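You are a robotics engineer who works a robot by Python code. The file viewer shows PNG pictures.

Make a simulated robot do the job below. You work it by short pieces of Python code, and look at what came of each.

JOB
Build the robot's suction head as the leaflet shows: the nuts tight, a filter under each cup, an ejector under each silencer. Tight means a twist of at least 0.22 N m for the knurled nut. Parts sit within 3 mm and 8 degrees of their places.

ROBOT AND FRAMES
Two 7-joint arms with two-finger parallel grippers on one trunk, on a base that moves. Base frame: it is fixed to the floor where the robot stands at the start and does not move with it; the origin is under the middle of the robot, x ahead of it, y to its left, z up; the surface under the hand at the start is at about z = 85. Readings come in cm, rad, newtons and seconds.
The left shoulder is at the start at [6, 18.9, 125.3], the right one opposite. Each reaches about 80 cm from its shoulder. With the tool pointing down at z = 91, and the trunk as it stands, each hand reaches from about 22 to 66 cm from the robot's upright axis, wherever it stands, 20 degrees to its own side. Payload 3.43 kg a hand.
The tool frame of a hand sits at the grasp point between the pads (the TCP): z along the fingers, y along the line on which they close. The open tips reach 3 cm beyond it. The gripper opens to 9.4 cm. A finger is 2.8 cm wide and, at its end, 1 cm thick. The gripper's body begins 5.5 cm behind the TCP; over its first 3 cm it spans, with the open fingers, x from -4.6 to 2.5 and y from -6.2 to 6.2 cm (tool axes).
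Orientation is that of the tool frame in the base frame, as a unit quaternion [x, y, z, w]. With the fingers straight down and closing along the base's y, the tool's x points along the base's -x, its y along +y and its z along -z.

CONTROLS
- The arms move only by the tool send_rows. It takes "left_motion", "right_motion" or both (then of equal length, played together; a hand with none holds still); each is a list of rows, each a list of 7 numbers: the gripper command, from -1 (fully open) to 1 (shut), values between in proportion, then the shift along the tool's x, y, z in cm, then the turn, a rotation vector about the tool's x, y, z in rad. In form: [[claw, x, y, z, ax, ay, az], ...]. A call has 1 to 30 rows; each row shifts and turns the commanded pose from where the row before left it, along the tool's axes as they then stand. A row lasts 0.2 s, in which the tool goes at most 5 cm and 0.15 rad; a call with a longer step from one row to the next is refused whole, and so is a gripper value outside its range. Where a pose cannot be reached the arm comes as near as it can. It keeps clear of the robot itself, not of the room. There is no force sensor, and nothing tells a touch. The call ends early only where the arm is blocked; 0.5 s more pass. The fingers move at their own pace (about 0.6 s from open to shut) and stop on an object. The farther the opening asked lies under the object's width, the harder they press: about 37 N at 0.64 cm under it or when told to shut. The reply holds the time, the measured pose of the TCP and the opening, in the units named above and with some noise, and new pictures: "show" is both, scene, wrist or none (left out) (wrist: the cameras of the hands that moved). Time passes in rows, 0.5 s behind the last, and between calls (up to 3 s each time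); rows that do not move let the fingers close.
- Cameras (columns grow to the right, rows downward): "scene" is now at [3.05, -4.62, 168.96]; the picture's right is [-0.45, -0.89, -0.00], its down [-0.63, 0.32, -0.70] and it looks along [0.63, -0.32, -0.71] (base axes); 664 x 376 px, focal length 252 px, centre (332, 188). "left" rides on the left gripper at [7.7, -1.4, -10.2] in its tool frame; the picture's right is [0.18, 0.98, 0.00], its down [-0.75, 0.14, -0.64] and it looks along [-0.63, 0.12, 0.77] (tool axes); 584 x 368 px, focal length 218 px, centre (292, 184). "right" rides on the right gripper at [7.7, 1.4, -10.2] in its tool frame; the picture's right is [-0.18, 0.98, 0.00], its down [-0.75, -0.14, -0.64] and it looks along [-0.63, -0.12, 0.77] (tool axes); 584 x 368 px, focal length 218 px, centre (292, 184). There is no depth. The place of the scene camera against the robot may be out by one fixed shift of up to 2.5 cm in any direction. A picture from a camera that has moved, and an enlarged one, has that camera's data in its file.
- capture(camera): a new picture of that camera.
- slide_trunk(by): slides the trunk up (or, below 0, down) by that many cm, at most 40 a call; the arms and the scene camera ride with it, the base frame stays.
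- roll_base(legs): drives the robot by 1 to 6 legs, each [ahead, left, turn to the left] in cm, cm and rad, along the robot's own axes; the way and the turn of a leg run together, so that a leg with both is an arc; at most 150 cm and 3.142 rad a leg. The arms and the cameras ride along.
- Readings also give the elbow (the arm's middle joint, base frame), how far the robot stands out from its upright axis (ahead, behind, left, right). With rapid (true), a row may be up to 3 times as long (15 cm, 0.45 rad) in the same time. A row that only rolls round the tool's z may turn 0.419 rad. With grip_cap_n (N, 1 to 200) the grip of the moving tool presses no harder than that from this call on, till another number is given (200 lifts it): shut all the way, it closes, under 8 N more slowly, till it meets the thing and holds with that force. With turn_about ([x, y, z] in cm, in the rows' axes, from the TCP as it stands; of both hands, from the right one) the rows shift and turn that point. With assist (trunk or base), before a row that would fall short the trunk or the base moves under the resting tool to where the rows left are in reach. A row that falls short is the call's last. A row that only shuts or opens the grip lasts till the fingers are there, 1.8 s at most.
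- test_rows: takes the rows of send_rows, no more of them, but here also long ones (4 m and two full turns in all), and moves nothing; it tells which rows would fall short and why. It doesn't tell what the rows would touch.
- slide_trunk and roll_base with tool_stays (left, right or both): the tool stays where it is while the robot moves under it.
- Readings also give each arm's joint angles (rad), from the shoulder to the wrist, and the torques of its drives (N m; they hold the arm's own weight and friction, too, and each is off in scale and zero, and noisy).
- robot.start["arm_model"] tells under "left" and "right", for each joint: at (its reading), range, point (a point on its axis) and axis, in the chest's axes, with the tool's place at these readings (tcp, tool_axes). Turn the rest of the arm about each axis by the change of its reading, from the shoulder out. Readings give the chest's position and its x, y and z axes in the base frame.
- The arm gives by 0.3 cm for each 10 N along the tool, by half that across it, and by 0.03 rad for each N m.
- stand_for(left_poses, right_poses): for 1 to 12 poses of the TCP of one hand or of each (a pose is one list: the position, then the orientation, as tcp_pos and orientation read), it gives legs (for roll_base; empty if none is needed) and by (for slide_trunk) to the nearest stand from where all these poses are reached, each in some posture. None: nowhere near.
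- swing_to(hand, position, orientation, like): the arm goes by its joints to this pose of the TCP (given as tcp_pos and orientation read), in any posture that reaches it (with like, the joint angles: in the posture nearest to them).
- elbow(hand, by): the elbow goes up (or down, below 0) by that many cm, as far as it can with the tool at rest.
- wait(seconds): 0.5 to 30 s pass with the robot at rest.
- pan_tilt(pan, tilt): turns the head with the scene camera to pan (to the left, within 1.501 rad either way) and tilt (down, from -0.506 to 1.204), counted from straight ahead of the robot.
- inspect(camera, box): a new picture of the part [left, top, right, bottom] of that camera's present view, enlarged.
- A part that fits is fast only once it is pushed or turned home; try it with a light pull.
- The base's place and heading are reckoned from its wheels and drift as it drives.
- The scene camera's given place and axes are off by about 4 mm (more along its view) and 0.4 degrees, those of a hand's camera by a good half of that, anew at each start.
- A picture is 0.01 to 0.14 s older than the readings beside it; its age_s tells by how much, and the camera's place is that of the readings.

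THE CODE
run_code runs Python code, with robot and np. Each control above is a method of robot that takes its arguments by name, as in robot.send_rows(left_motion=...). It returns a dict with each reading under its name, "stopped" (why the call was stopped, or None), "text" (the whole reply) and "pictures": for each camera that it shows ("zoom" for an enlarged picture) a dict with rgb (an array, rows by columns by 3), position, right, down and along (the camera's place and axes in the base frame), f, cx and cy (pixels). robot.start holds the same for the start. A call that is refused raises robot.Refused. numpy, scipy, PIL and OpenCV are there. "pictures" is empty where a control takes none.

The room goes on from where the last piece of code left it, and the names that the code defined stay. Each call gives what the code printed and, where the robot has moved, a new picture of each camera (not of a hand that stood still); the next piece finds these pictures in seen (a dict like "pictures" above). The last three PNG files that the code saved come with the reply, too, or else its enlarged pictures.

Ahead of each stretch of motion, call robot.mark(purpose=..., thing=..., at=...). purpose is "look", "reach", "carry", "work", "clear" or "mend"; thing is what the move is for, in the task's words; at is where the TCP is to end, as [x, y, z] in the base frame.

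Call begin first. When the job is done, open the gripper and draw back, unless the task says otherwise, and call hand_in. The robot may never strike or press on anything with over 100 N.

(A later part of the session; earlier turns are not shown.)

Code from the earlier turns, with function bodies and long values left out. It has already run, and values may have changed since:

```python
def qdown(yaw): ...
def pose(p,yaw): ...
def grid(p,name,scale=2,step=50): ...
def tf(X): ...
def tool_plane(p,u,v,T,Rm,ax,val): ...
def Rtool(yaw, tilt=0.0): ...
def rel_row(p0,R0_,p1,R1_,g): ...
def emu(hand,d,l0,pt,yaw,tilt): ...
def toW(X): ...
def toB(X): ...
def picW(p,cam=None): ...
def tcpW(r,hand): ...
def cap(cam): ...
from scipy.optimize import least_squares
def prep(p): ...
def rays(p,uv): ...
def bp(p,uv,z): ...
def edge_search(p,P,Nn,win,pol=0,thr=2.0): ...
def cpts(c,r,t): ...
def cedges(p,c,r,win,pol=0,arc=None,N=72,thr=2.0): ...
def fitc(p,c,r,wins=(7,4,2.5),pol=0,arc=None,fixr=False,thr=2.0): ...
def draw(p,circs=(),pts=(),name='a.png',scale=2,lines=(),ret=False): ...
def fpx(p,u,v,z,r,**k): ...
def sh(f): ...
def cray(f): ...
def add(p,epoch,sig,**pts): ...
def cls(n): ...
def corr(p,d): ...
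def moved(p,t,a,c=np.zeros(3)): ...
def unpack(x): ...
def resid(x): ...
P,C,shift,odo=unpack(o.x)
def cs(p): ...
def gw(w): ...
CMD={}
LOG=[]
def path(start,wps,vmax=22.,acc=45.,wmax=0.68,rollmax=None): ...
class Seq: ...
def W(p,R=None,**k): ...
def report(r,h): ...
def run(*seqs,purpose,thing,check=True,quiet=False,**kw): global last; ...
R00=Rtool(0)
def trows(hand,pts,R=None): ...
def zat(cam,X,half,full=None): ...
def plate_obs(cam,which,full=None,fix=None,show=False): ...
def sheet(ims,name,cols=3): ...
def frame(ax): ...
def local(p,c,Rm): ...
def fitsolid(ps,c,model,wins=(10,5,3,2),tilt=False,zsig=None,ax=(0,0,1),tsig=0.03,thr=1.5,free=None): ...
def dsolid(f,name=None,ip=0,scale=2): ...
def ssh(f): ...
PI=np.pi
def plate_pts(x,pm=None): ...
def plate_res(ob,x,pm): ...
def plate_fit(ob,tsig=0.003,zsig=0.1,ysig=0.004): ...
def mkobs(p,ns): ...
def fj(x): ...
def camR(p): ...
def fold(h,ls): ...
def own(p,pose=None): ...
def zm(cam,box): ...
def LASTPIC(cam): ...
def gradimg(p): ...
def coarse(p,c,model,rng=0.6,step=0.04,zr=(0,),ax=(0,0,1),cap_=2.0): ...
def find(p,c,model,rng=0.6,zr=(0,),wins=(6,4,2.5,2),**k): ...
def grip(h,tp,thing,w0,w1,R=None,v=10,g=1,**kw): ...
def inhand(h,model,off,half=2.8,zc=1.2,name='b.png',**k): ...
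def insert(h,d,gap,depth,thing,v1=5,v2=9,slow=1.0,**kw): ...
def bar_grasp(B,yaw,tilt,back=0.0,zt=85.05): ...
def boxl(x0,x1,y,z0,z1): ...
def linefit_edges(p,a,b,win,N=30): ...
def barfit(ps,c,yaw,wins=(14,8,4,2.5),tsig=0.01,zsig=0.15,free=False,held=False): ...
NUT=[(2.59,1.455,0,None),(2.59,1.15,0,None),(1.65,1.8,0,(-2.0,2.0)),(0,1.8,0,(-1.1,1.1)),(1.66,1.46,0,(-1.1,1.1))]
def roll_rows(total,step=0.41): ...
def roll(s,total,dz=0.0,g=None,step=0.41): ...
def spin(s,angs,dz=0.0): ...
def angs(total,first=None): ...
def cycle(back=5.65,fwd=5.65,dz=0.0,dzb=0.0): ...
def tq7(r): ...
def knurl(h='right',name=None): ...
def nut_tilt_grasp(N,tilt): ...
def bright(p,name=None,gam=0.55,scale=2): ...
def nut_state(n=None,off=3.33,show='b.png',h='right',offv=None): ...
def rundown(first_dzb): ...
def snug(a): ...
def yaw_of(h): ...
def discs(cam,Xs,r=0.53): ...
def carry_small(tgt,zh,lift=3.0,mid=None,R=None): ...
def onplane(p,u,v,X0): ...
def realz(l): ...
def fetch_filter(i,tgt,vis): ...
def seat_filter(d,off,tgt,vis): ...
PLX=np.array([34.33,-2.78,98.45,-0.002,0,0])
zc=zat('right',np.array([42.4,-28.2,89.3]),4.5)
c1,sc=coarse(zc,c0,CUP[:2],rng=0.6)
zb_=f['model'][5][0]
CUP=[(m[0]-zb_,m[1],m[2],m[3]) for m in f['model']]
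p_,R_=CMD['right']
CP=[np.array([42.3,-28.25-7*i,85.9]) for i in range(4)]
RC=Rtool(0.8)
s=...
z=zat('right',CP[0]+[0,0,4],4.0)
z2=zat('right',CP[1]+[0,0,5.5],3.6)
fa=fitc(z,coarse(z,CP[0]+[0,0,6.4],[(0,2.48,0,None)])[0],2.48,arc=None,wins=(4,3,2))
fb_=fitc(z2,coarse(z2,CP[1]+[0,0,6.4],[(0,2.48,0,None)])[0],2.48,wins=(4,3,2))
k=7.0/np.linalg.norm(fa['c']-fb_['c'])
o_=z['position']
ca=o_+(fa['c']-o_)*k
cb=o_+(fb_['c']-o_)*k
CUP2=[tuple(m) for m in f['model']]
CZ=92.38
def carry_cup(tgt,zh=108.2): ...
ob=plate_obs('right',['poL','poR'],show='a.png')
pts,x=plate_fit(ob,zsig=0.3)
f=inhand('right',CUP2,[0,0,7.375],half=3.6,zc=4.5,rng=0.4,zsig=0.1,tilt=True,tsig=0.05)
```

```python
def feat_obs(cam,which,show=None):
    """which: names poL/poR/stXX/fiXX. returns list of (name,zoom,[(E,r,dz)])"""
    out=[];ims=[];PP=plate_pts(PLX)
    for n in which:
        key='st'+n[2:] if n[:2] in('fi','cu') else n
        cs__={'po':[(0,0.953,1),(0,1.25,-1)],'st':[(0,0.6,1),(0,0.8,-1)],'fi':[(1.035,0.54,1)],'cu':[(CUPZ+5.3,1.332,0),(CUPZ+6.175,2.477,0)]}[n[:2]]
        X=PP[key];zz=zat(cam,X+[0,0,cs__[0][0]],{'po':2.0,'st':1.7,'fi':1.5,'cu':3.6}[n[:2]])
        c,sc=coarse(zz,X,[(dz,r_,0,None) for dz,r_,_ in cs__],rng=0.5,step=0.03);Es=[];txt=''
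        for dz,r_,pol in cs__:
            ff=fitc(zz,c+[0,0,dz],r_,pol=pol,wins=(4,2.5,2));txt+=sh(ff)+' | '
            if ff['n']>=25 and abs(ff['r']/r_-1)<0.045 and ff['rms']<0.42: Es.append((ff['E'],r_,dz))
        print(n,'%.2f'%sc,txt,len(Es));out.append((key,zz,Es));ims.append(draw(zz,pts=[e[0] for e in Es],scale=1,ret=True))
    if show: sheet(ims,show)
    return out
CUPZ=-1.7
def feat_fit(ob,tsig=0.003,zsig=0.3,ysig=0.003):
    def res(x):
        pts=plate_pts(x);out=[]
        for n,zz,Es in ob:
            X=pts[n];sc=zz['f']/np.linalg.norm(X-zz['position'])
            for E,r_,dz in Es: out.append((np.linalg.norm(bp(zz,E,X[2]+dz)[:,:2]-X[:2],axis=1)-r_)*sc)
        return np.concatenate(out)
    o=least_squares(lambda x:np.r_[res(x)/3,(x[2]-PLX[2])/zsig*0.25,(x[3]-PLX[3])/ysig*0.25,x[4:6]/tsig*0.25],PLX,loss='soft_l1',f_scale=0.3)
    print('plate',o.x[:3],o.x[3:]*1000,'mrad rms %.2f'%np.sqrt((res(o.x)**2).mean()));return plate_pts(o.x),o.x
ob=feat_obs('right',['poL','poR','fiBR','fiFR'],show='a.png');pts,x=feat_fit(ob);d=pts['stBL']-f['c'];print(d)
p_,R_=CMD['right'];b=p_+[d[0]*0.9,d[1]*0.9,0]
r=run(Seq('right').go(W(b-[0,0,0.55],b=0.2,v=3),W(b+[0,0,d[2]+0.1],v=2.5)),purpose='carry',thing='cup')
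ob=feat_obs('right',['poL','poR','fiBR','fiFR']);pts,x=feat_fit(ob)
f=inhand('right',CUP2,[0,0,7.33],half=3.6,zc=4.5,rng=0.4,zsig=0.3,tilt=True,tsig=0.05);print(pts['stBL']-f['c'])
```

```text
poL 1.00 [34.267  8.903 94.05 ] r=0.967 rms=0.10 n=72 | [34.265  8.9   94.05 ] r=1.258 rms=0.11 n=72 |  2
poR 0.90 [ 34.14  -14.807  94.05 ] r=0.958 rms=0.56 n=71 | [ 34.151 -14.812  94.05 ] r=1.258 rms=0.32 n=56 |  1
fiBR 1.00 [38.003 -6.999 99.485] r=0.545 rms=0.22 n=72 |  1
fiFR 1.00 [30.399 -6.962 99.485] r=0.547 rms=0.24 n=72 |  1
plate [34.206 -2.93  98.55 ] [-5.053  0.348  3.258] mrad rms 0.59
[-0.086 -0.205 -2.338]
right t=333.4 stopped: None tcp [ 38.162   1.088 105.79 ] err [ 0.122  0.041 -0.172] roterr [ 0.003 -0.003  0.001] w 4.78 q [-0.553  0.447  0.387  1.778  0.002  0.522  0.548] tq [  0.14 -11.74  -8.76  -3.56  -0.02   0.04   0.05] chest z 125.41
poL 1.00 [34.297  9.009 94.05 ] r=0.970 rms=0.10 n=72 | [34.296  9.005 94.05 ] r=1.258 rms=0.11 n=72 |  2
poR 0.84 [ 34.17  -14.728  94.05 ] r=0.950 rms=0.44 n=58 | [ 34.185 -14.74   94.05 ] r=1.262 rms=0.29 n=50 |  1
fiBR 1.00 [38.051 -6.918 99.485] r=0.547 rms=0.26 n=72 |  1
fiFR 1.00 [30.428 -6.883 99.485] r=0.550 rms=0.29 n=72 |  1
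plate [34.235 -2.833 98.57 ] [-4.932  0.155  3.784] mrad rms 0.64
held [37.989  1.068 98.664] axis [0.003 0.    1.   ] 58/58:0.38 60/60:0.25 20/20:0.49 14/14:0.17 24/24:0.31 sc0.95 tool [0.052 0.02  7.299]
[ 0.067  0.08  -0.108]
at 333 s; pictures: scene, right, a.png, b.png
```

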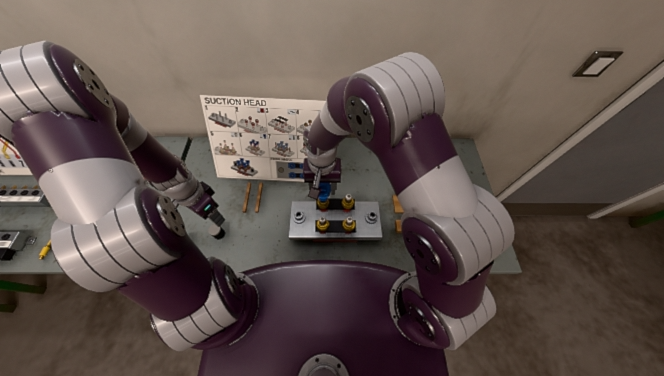

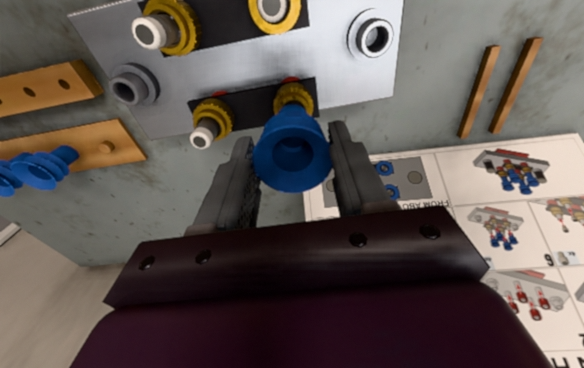

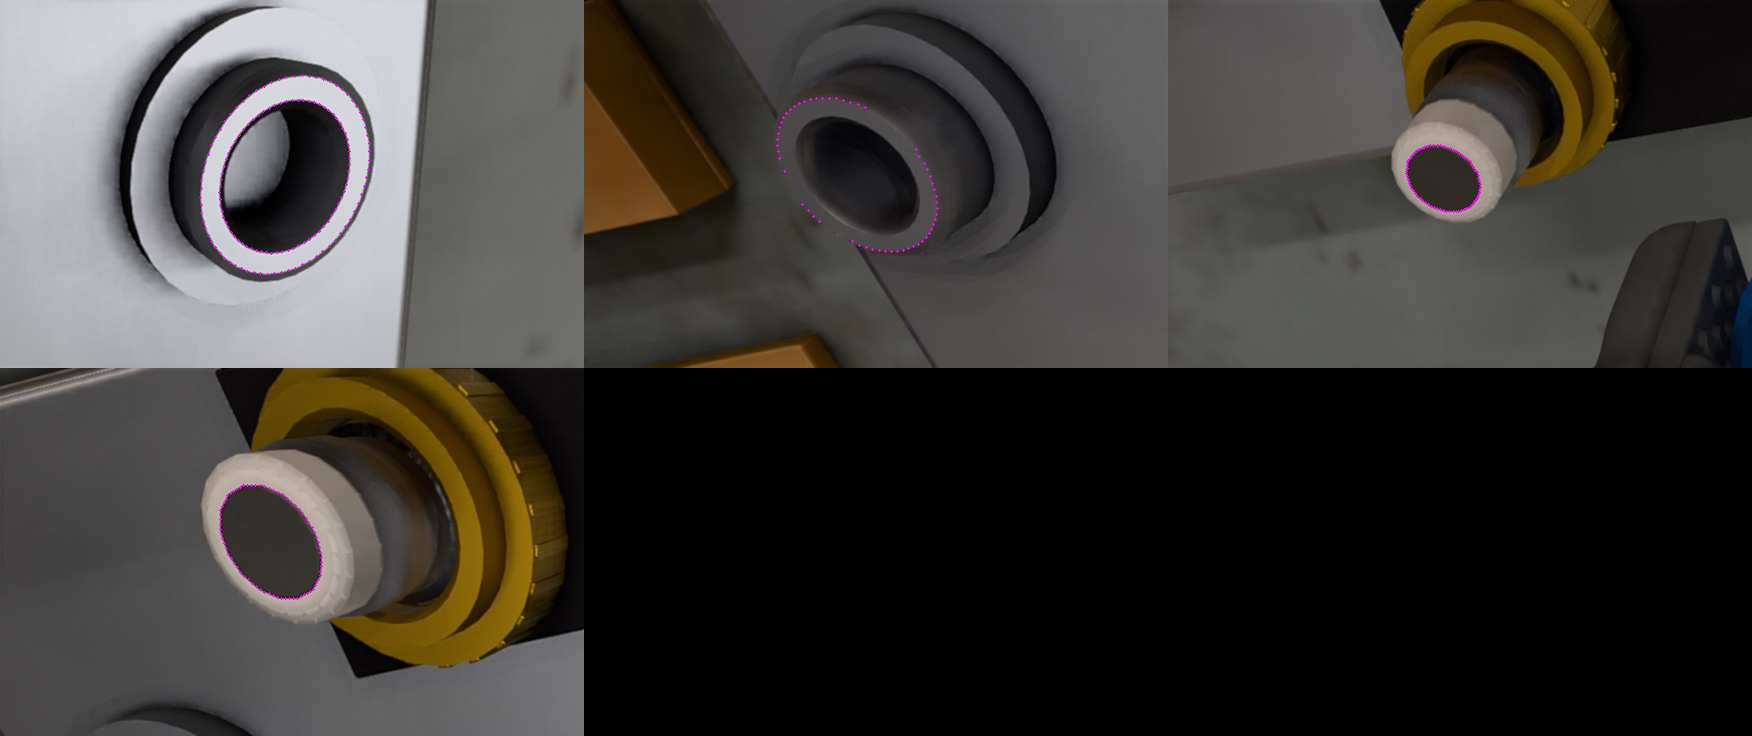

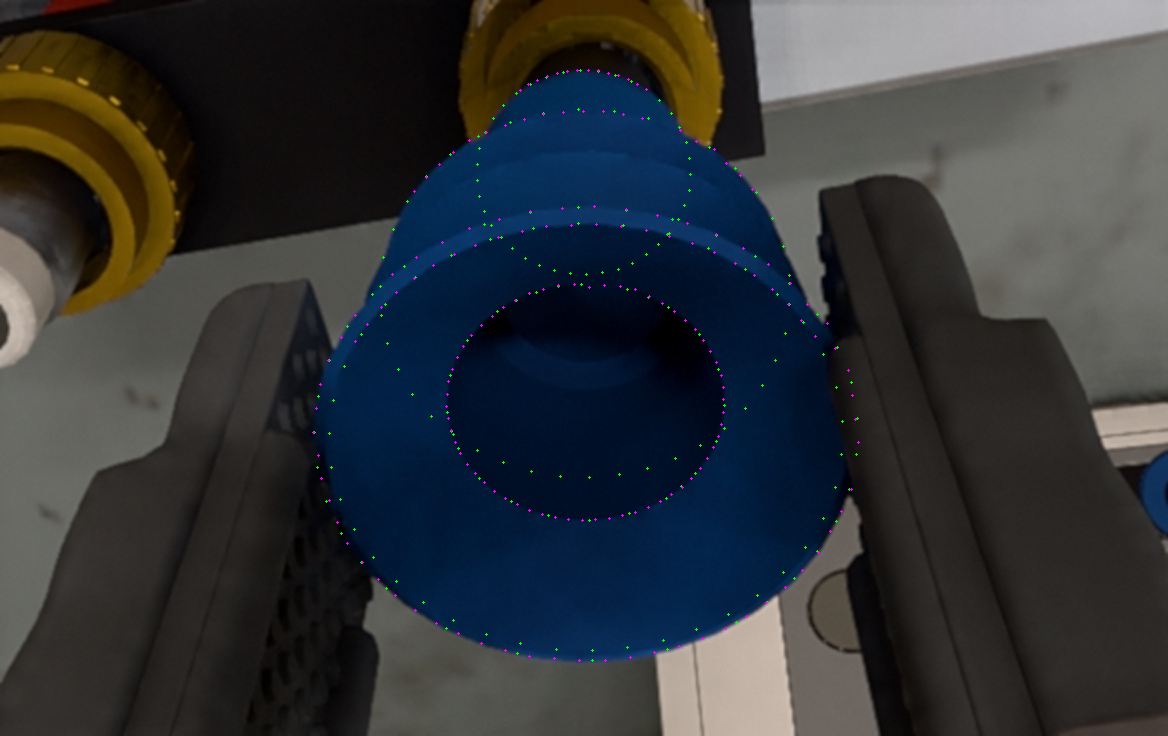

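```python
import inspect as _i
PP=plate_pts(PLX);print({k:np.round(v,2) for k,v in PP.items()})
zl=zat('left',PP['stBL']+[0,0,1.5],5);bright(zl,'a.png')
zr=zat('right',PP['stBL']+[0,0,3],6);bright(zr,'b.png')
zs=zat('scene',PP['stBL']+[-4,-4,0],14);bright(zs,'c.png')
print(LOG[-1]['r'].keys())
print(LOG[-1]['r']['text'])
```

```text
{'stBL': array([38.14,  1.21, 98.45]), 'stBR': array([38.12, -6.79, 98.45]), 'stFL': array([30.54,  1.23, 98.45]), 'stFR': array([30.52, -6.77, 98.45]), 'poL': array([34.35,  9.02, 94.05]), 'poR': array([ 34.31, -14.58,  94.05])}
dict_keys(['stopped', 'text', 'time_s', 'left_tcp_pos', 'left_orientation', 'left_grip_width', 'left_joint angles', 'left_joint torques', 'left_elbow', 'right_tcp_pos', 'right_orientation', 'right_grip_width', 'right_joint angles', 'right_joint torques', 'right_elbow', "right joints allow a turn about the tool's z of", 'trunk travel left (down, up)', 'robot x, y, heading', 'stands out', 'chest position', 'chest axes', 'head pan, tilt'])
time_s: 333.4
left_tcp_pos: [58.95, -4.67, 103.02]
left_orientation: [0.595, 0.804, -0.002, 0.001]
left_grip_width: 5.58
left_joint angles: [0.515, 0.384, 0.374, 2.176, 0.024, 0.206, -1.1]
left_joint torques: [-0.05, -7.7, -4.93, -2.59, -0.03, -0.03, 0.11]
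left_elbow: [49.93, -2.54, 149.15]
right_tcp_pos: [43.65, -33.65, 105.79]
right_orientation: [0.347, 0.938, 0.001, 0.002]
right_grip_width: 4.78
right_joint angles: [-0.553, 0.447, 0.387, 1.778, 0.002, 0.522, 0.548]
right_joint torques: [0.14, -11.74, -8.76, -3.56, -0.02, 0.04, 0.05]
right_elbow: [27.17, -30.69, 147.75]
right joints allow a turn about the tool's z of: [2.443, -3.491]
trunk travel left (down, up): [-82.7, 16.3]
robot x, y, heading: [13.67, -9.52, -0.709]
stands out: [43.6, 25.4, 38.3, 27.8]
chest position: [14.23, -9.49, 125.41]
chest axes: [[0.7578, -0.6525, -0.0013], [0.6525, 0.7578, -0.0011], [0.0017, -0.0001, 1.0]]
head pan, tilt: [0.0, 1.052]
at 333 s; pictures: a.png, b.png, c.png
```

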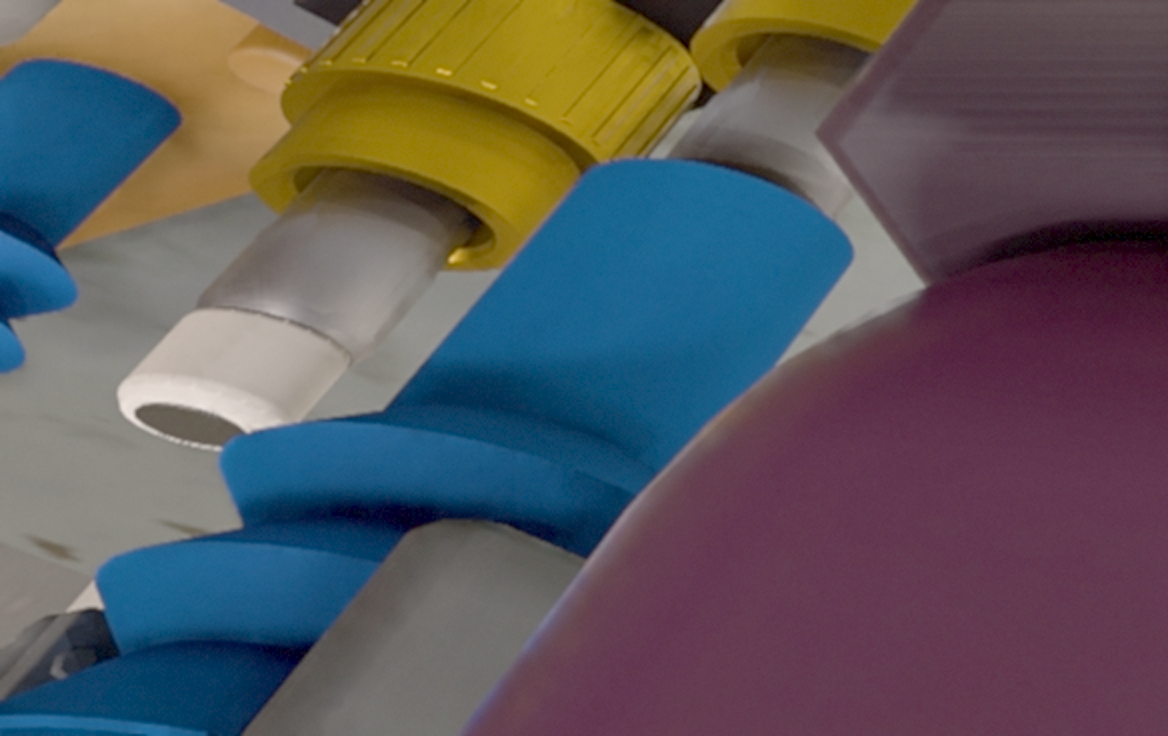

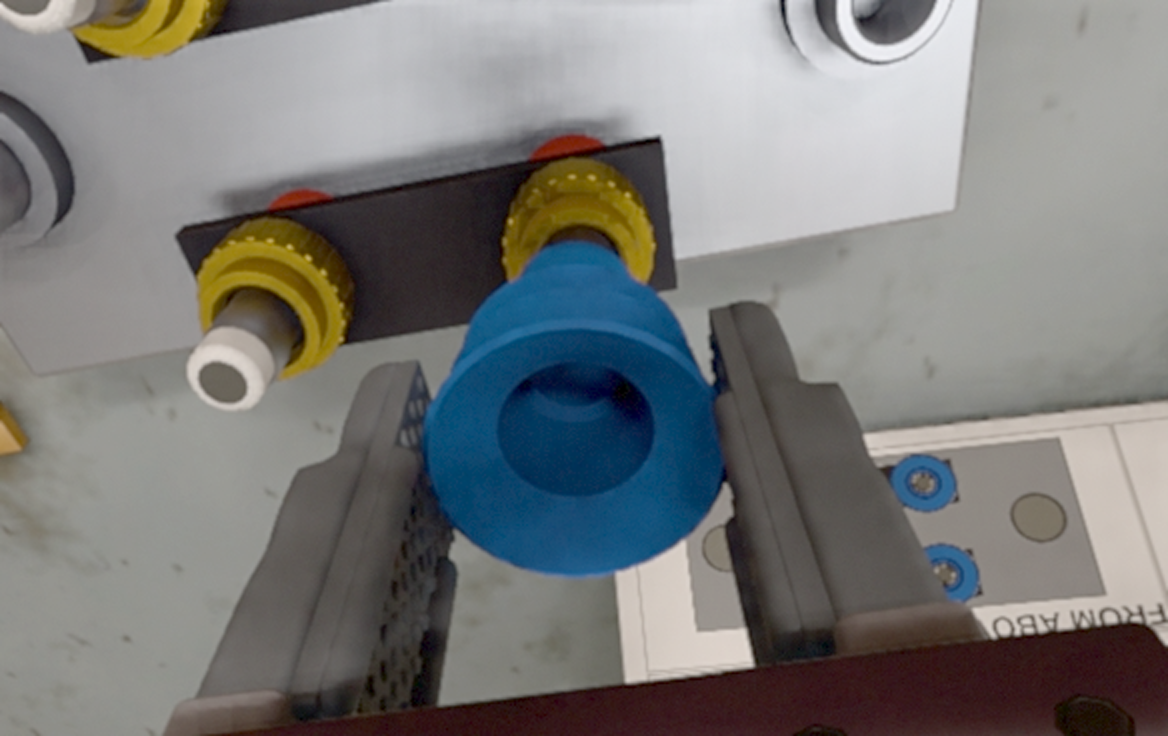

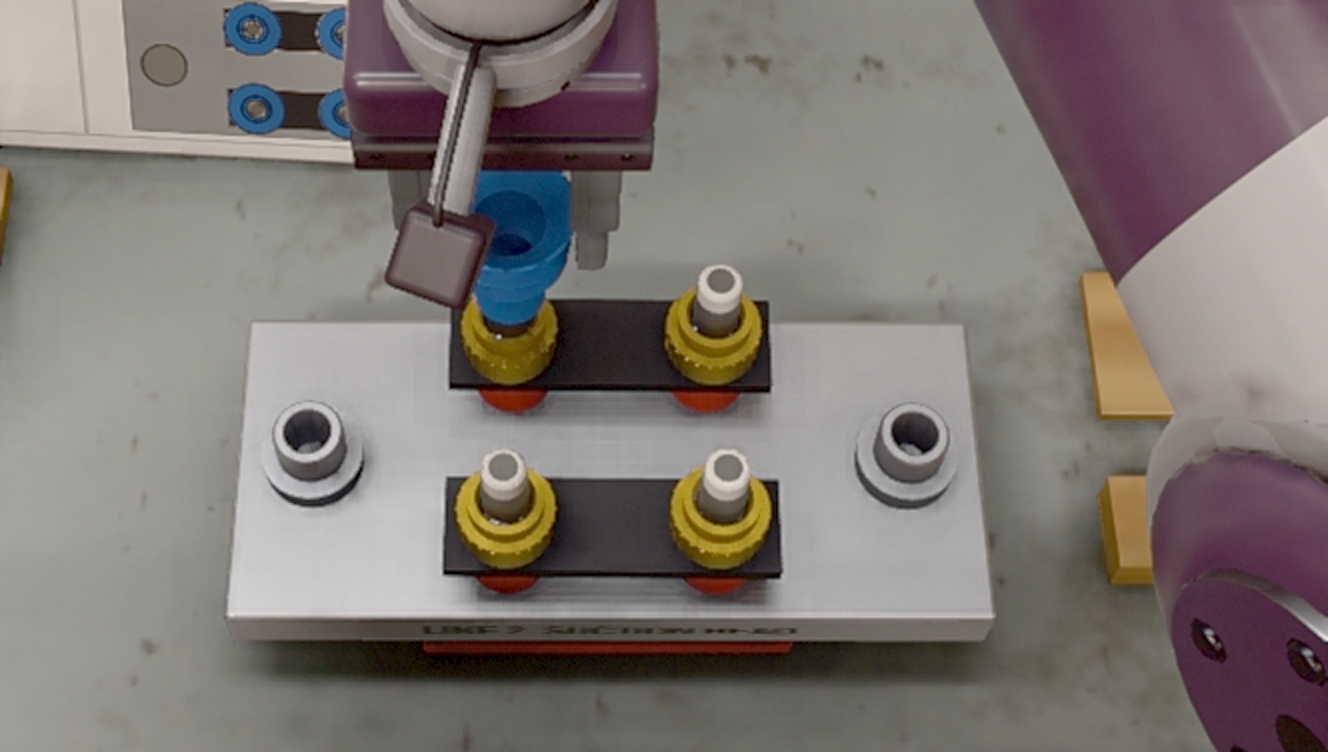

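```python
p_,R_=CMD['right'];b=p_+[0.05,0.06,0]
r=run(Seq('right').go(W(b-[0,0,0.5],b=0.2,v=4),W(b-[0,0,2.0],v=4)),purpose='carry',thing='cup')
print(realz(LOG[-1]),LOG[-1]['tcp'][0],LOG[-2]['tcp'][0])
ob=feat_obs('right',['poL','fiBR','fiFR','fiFL','poR']);pts,x=feat_fit(ob)
f=inhand('right',CUP2,[0,0,7.3],half=4.5,zc=4.5)
print('cup bottom - stem',f['c']-pts['stBL'])
zl=zat('left',PP['stBL']+[0,0,-0.5],3.5);bright(zl,'a.png')
zs=zat('scene',PP['stBL']+[0,0,0],6);bright(zs,'c.png')
```

```text
right t=334.4 stopped: None tcp [ 38.147   1.26  103.85 ] err [ 0.056  0.152 -0.112] roterr [-0.002 -0.005  0.003] w 4.78 q [-0.555  0.487  0.405  1.759 -0.002  0.483  0.553] tq [ 0.65 -8.56 -6.46 -2.28  0.18  0.25 -0.01] chest z 125.44
103.895 [ 38.147   1.26  103.85 ] [ 38.162   1.088 105.79 ]
poL 1.00 [34.264  8.897 94.05 ] r=0.957 rms=0.10 n=72 | [34.262  8.894 94.05 ] r=1.241 rms=0.11 n=72 |  2
fiBR 1.00 [37.916 -6.767 99.485] r=0.537 rms=0.29 n=72 |  1
fiFR 1.00 [30.449 -6.739 99.485] r=0.539 rms=0.27 n=72 |  1
fiFL 0.65 [30.856  1.216 99.485] r=0.552 rms=0.44 n=15 |  0
poR 0.80 [ 34.128 -14.481  94.05 ] r=0.931 rms=0.40 n=54 | [ 34.115 -14.487  94.05 ] r=1.259 rms=0.44 n=49 |  1
plate [34.253 -2.88  98.269] [-5.019  3.831  5.065] mrad rms 0.66
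held [38.076  1.124 96.624] axis [ 0. -0.  1.] 56/56:0.37 60/60:0.14 21/21:0.52 6/14:0.95 23/23:0.41 sc0.96 tool [0.015 0.017 7.338]
cup bottom - stem [ 0.003  0.024 -1.641]
at 334 s; pictures: scene, right, b.png, a.png, c.png
```

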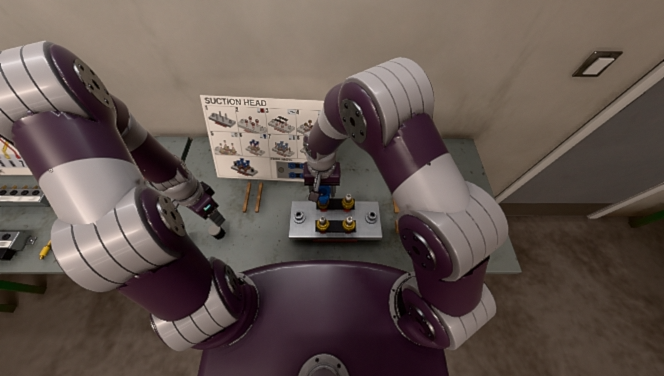

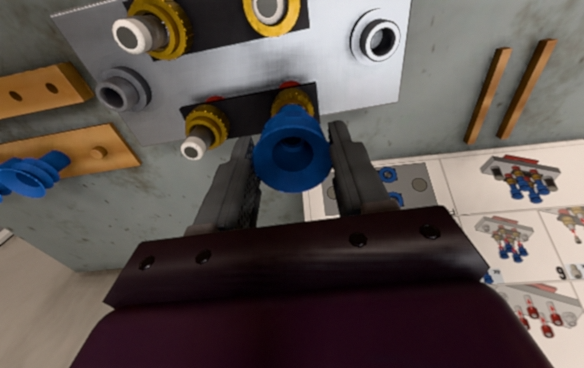

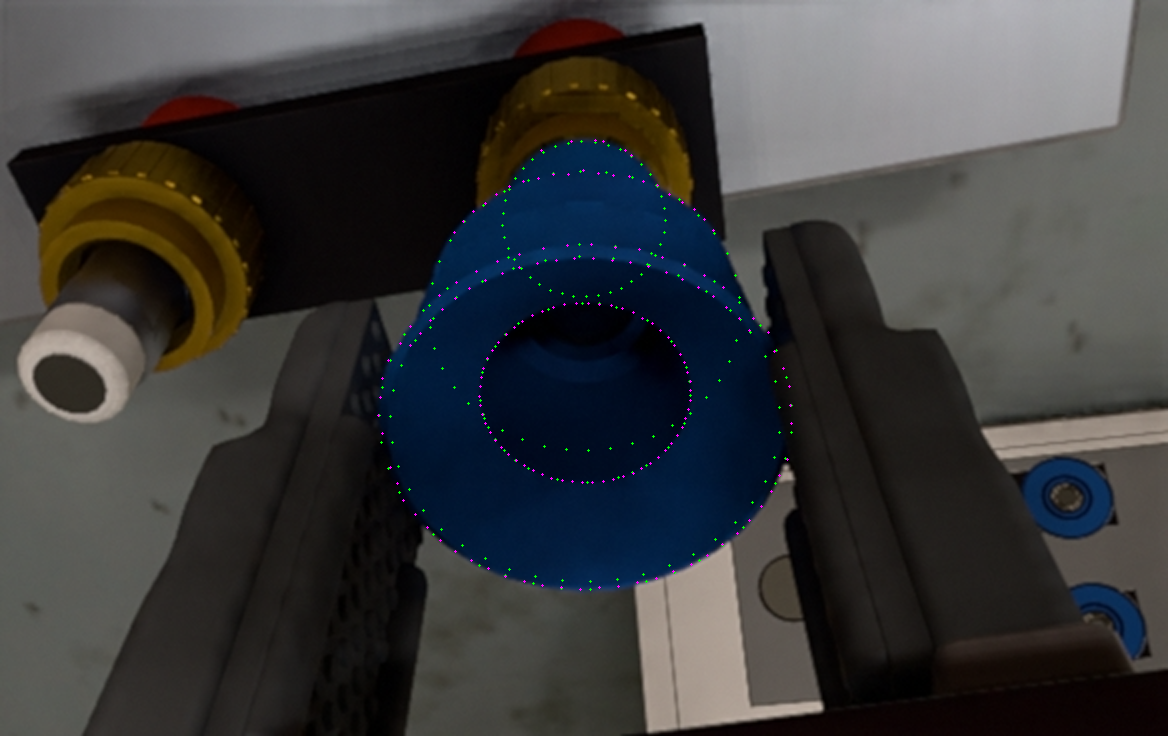

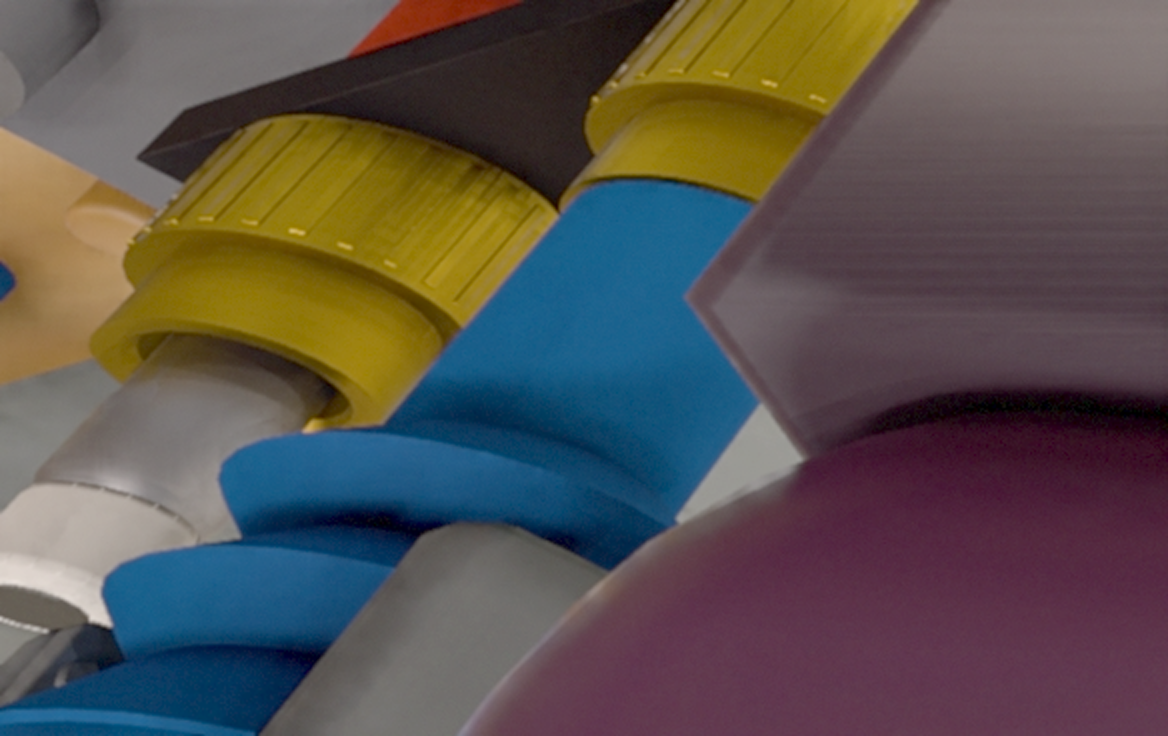

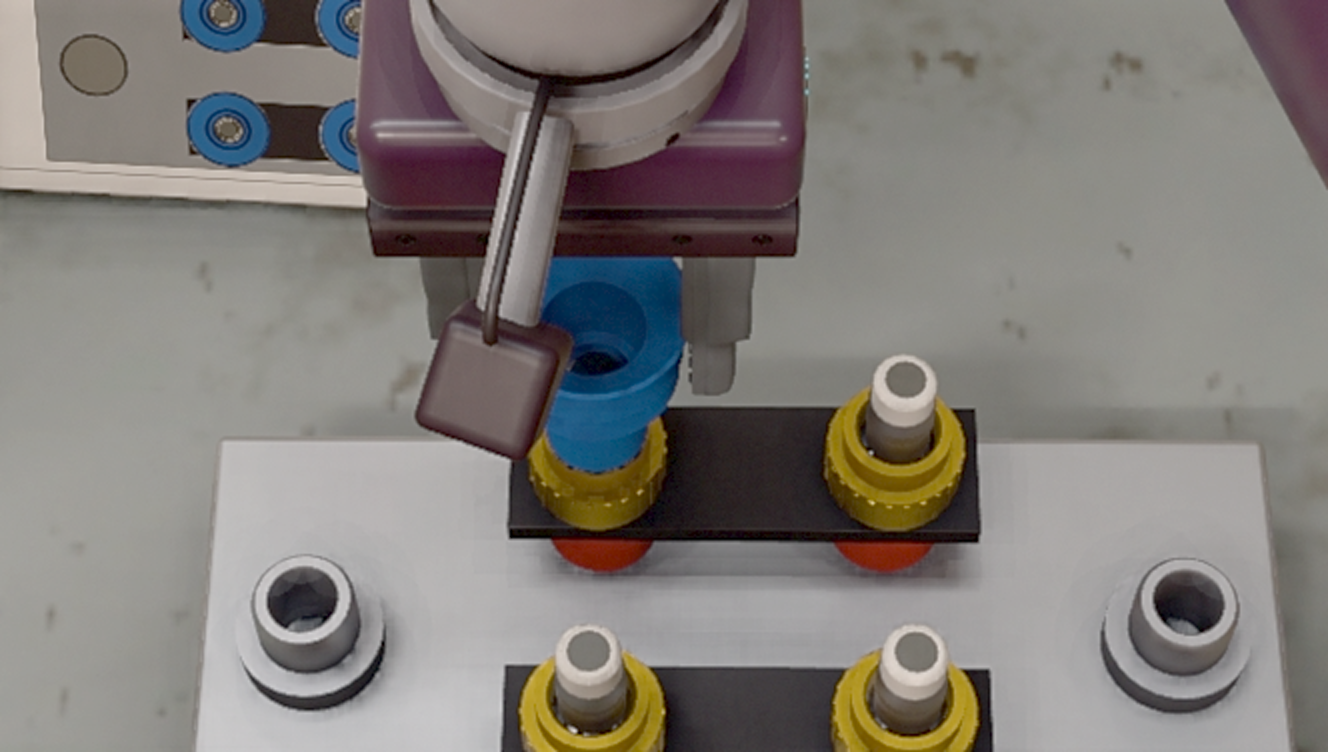

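```python
p_,R_=CMD['right']
r=run(Seq('right').go(W(p_-[0,0,0.55],v=3)),purpose='work',thing='cup')
print(realz(LOG[-1]),LOG[-1]['tcp'][0],LOG[-2]['tcp'][0])
ob=feat_obs('right',['poL','fiBR','fiFR','poR']);pts,x=feat_fit(ob)
f=inhand('right',CUP2,[0,0,7.0],half=4.5,zc=4.5)
print('cup bottom - stem',f['c']-pts['stBL'])
zl=zat('left',PP['stBL']+[0,0,-0.5],3.5);bright(zl,'a.png')
```

```text
right t=335.1 stopped: None tcp [ 38.153   1.252 103.84 ] err [0.063 0.144 0.428] roterr [ 0.002 -0.006  0.006] w 4.78 q [-0.555  0.49   0.405  1.758 -0.003  0.482  0.553] tq [ 0.3  -4.71 -2.3  -0.71  0.26 -0.45  0.01] chest z 125.43
103.88499999999999 [ 38.153   1.252 103.84 ] [ 38.147   1.26  103.85 ]
poL 0.96 [34.135  8.71  94.05 ] r=0.930 rms=0.10 n=72 | [34.133  8.707 94.05 ] r=1.207 rms=0.12 n=72 |  2
fiBR 1.00 [37.616 -6.436 99.485] r=0.517 rms=0.29 n=72 |  1
fiFR 0.94 [30.422 -6.415 99.485] r=0.520 rms=0.28 n=72 |  1
poR 0.73 [ 33.975 -14.063  94.05 ] r=0.909 rms=0.46 n=59 | [ 33.965 -14.067  94.05 ] r=1.227 rms=0.37 n=42 |  1
plate [34.226 -2.882 97.749] [-6.721  1.953  9.902] mrad rms 0.73
held [38.076  1.12  96.067] axis [ 0. -0.  1.] 54/55:0.39 59/60:0.15 20/20:0.58 1/7:1.08 24/24:0.53 sc0.90 tool [0.015 0.013 7.345]
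cup bottom - stem [ 0.024  0.028 -1.652]
at 335 s; pictures: scene, b.png, a.png
```

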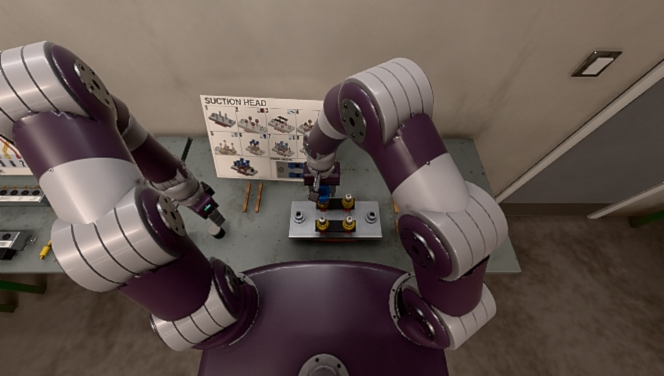

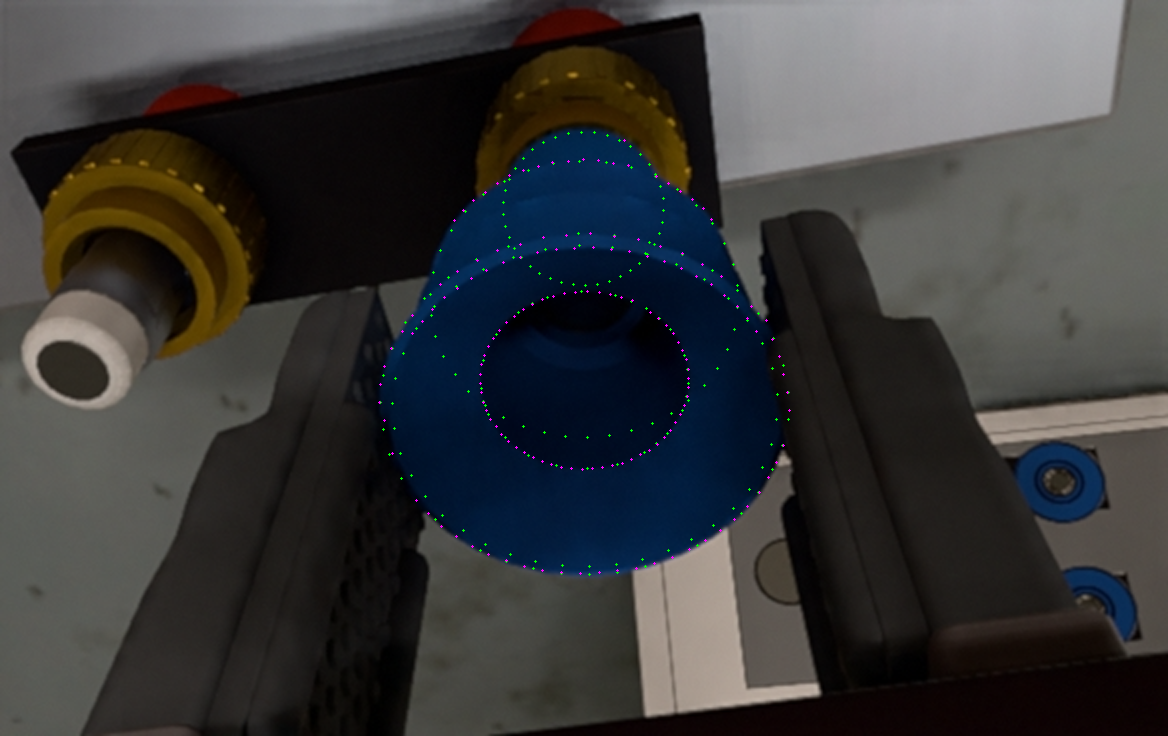

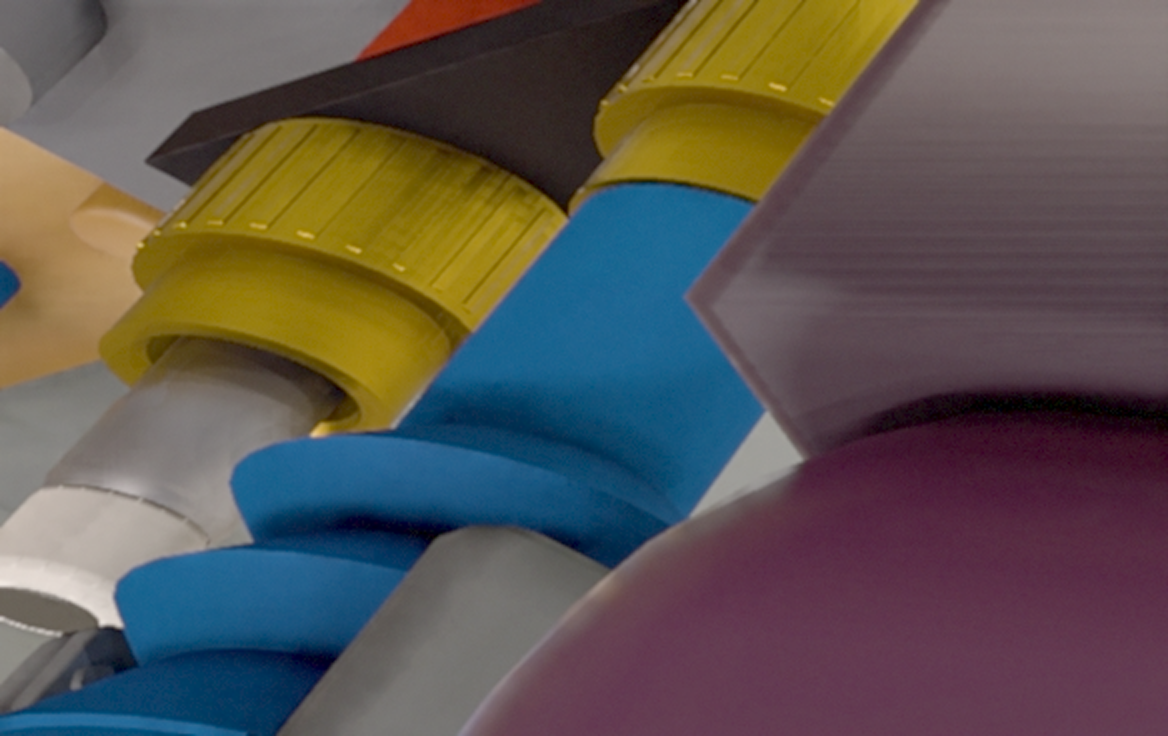

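```python
print(NUT)
zl=zat('left',PP['stBL']+[0,0,-1.9],1.5);bright(zl,'a.png')
zs=zat('scene',PP['stBL']+[0,0,-1.5],2);bright(zs,'c.png')
print(zl['position'],zl['f'],np.linalg.norm(zl['position']-PP['stBL']))
```

```text
[(2.59, 1.455, 0, None), (2.59, 1.15, 0, None), (1.65, 1.8, 0, (-2.0, 2.0)), (0, 1.8, 0, (-1.1, 1.1)), (1.66, 1.46, 0, (-1.1, 1.1))]
[ 23.945  35.932 113.2  ] 1310.7 40.30458584127195
at 335 s; pictures: a.png, c.png
```

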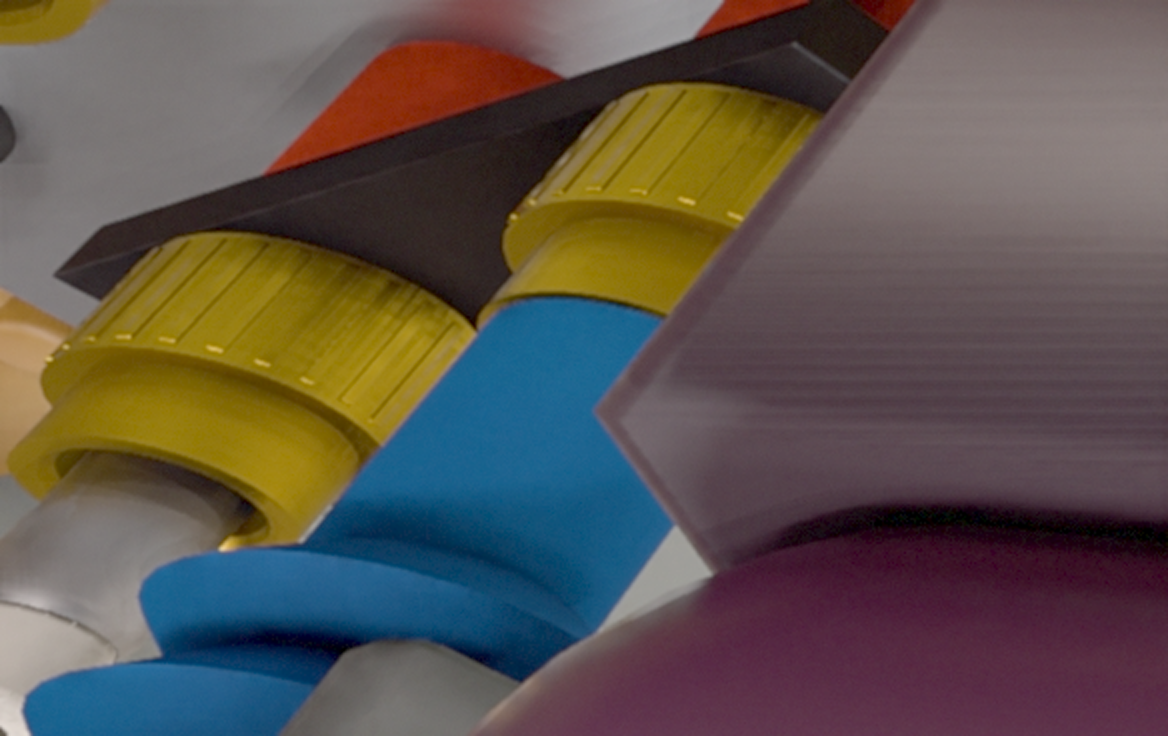

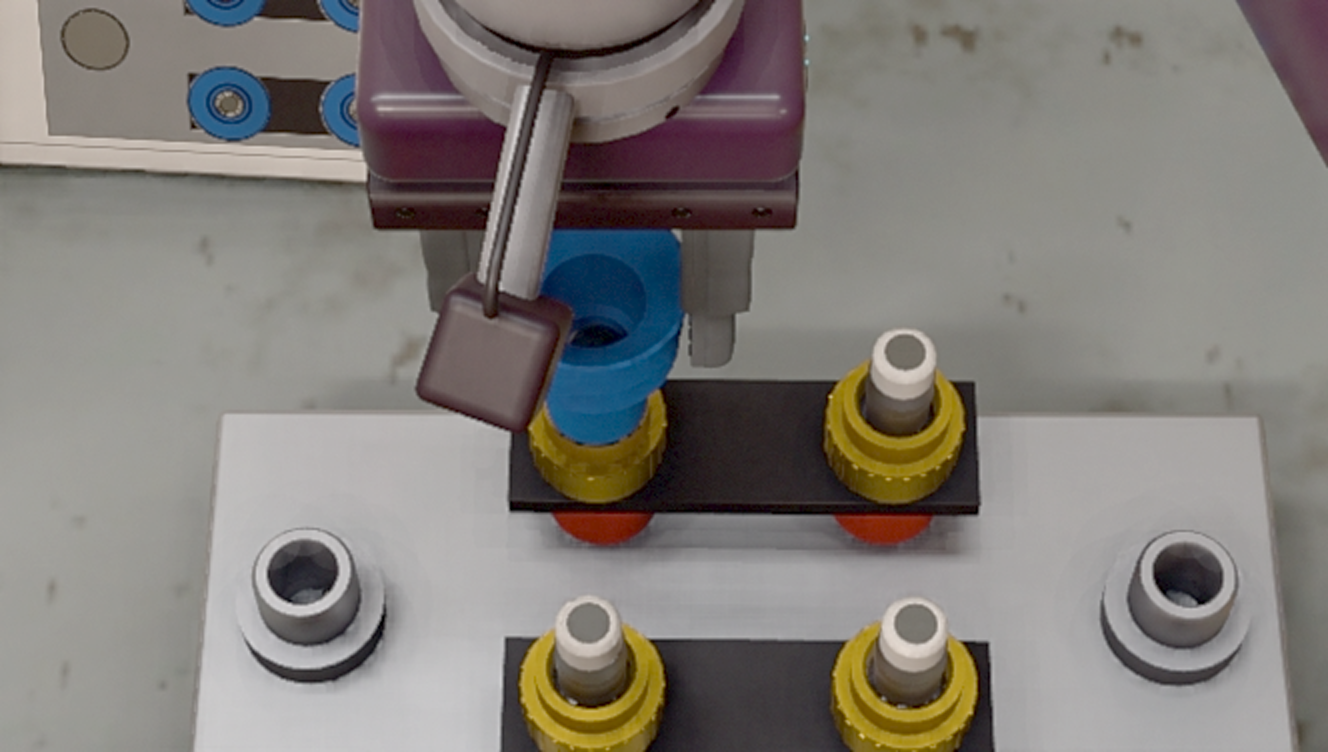

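```python
p_,R_=CMD['right']
r=run(Seq('right').go(W(np.r_[p_[:2],104.4],v=4)),purpose='work',thing='cup')
print(realz(LOG[-1]),LOG[-1]['tcp'][0],LOG[-2]['tcp'][0])
ob=feat_obs('right',['poL','fiBR','fiFR','poR']);pts,x=feat_fit(ob)
f=inhand('right',CUP2,[0,0,7.5],half=4.5,zc=4.5)
print('cup bottom - stem',f['c']-pts['stBL'])
zl=zat('left',PP['stBL']+[0,0,-1.9],1.5);bright(zl,'a.png')
```

```text
right t=335.8 stopped: None tcp [ 38.161   1.259 103.89 ] err [ 0.07   0.151 -0.51 ] roterr [ 0.003 -0.003  0.005] w 4.78 q [-0.553  0.482  0.407  1.765  0.005  0.482  0.545] tq [  1.49 -13.27  -8.9   -3.28  -0.09   0.18   0.08] chest z 125.41
104.015 [ 38.161   1.259 103.89 ] [ 38.153   1.252 103.84 ]
poL 1.00 [34.341  8.982 94.05 ] r=0.974 rms=0.10 n=72 | [34.34   8.979 94.05 ] r=1.263 rms=0.12 n=72 |  2
fiBR 1.00 [38.105 -7.058 99.485] r=0.553 rms=0.30 n=72 |  1
fiFR 1.00 [30.42  -7.011 99.485] r=0.556 rms=0.28 n=72 |  1
poR 0.77 [ 34.174 -14.891  94.05 ] r=0.955 rms=0.48 n=58 | [ 34.161 -14.904  94.05 ] r=1.286 rms=0.50 n=47 |  0
plate [34.235 -2.927 98.641] [-4.151  5.707 -1.965] mrad rms 0.53
held [38.069  1.122 97.075] axis [ 0. -0.  1.] 55/55:0.41 59/59:0.15 20/20:0.45 7/13:1.12 24/24:0.41 sc0.95 tool [0.021 0.014 7.325]
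cup bottom - stem [ 0.017  0.065 -1.597]
at 336 s; pictures: scene, b.png, a.png
```

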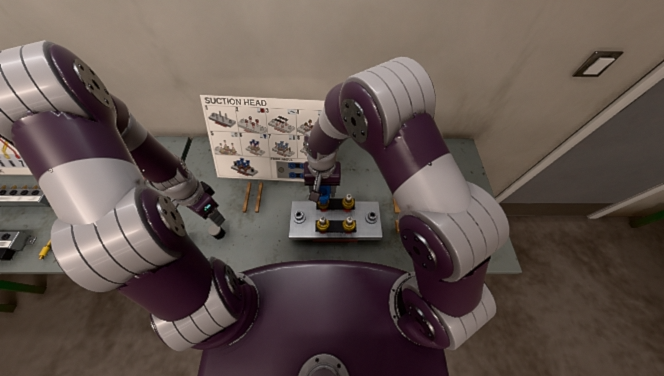

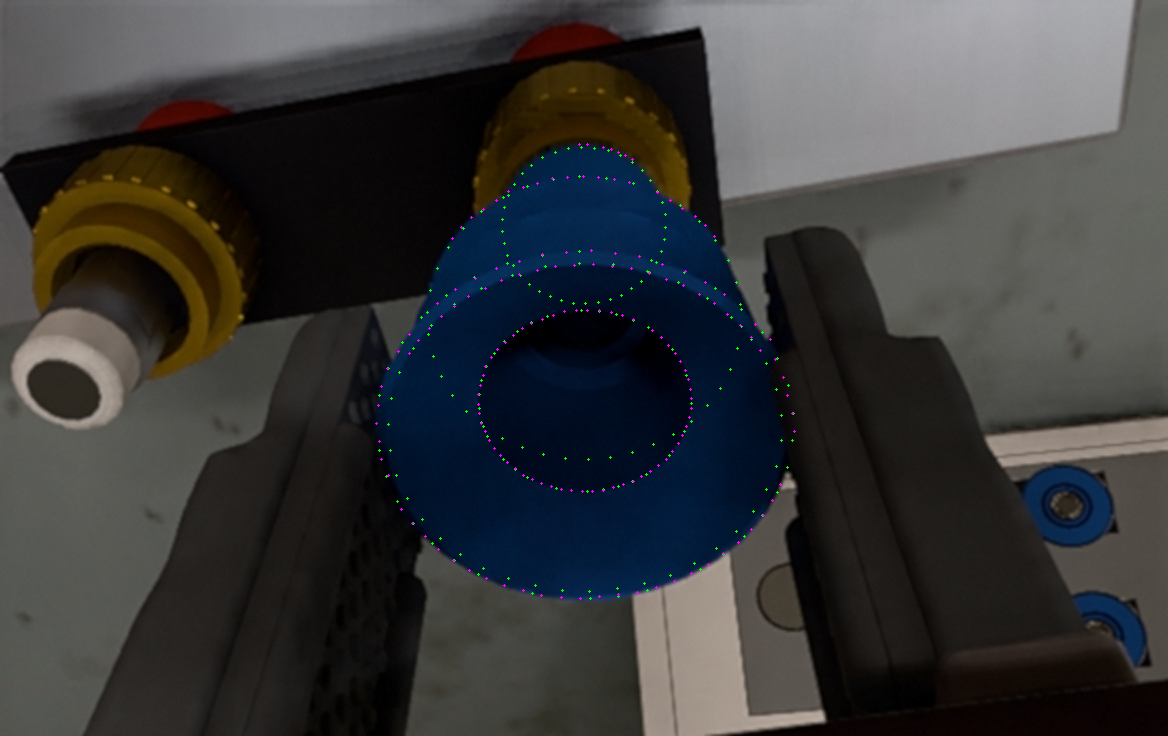

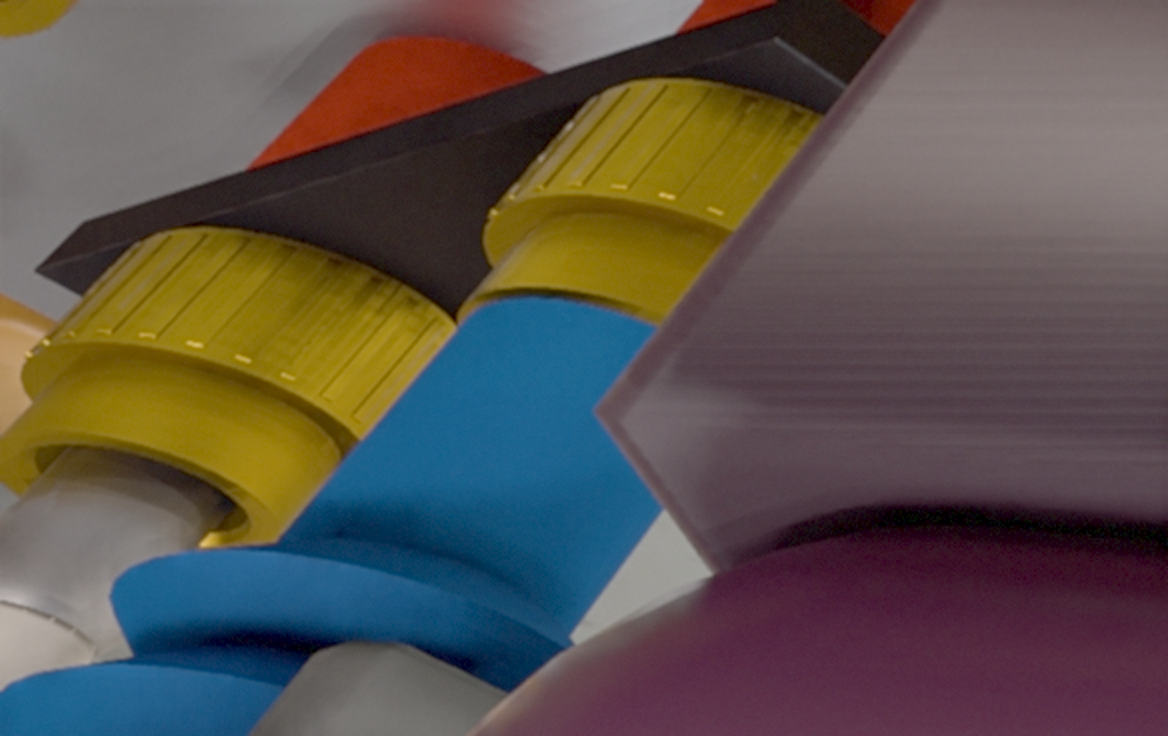

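```python
p_,R_=CMD['right']
r=run(Seq('right').go(W(np.r_[p_[:2],104.65],v=2)),purpose='work',thing='cup')
print(realz(LOG[-1]),LOG[-1]['tcp'][0],LOG[-2]['tcp'][0])
ob=feat_obs('right',['poL','fiBR','fiFR']);pts,x=feat_fit(ob)
f=inhand('right',CUP2,[0,0,7.5],half=4.5,zc=4.5)
print('cup bottom - stem',f['c']-pts['stBL'])
zl=zat('left',PP['stBL']+[0,0,-1.9],1.5);bright(zl,'a.png')
```

```text
right t=336.2 stopped: None tcp [ 38.161   1.259 103.89 ] err [ 0.07   0.151 -0.76 ] roterr [ 0.003 -0.001  0.005] w 4.78 q [-0.555  0.48   0.407  1.765  0.005  0.482  0.545] tq [  0.82 -14.96 -11.17  -4.31  -0.06   0.06   0.07] chest z 125.52
104.025 [ 38.161   1.259 103.89 ] [ 38.161   1.259 103.89 ]
poL 0.98 [34.394  9.061 94.05 ] r=0.986 rms=0.10 n=72 | [34.393  9.058 94.05 ] r=1.279 rms=0.12 n=72 |  2
fiBR 1.00 [38.235 -7.218 99.485] r=0.562 rms=0.31 n=72 |  1
fiFR 0.90 [30.423 -7.166 99.485] r=0.564 rms=0.30 n=72 |  0
plate [34.232 -2.909 98.909] [-5.876  2.649 -0.306] mrad rms 0.44
held [38.066  1.123 97.33 ] axis [ 0. -0.  1.] 56/56:0.38 60/60:0.14 20/20:0.41 7/14:1.08 24/24:0.40 sc0.96 tool [0.025 0.015 7.32 ]
cup bottom - stem [ 0.011  0.054 -1.591]
at 336 s; pictures: scene, b.png, a.png
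```

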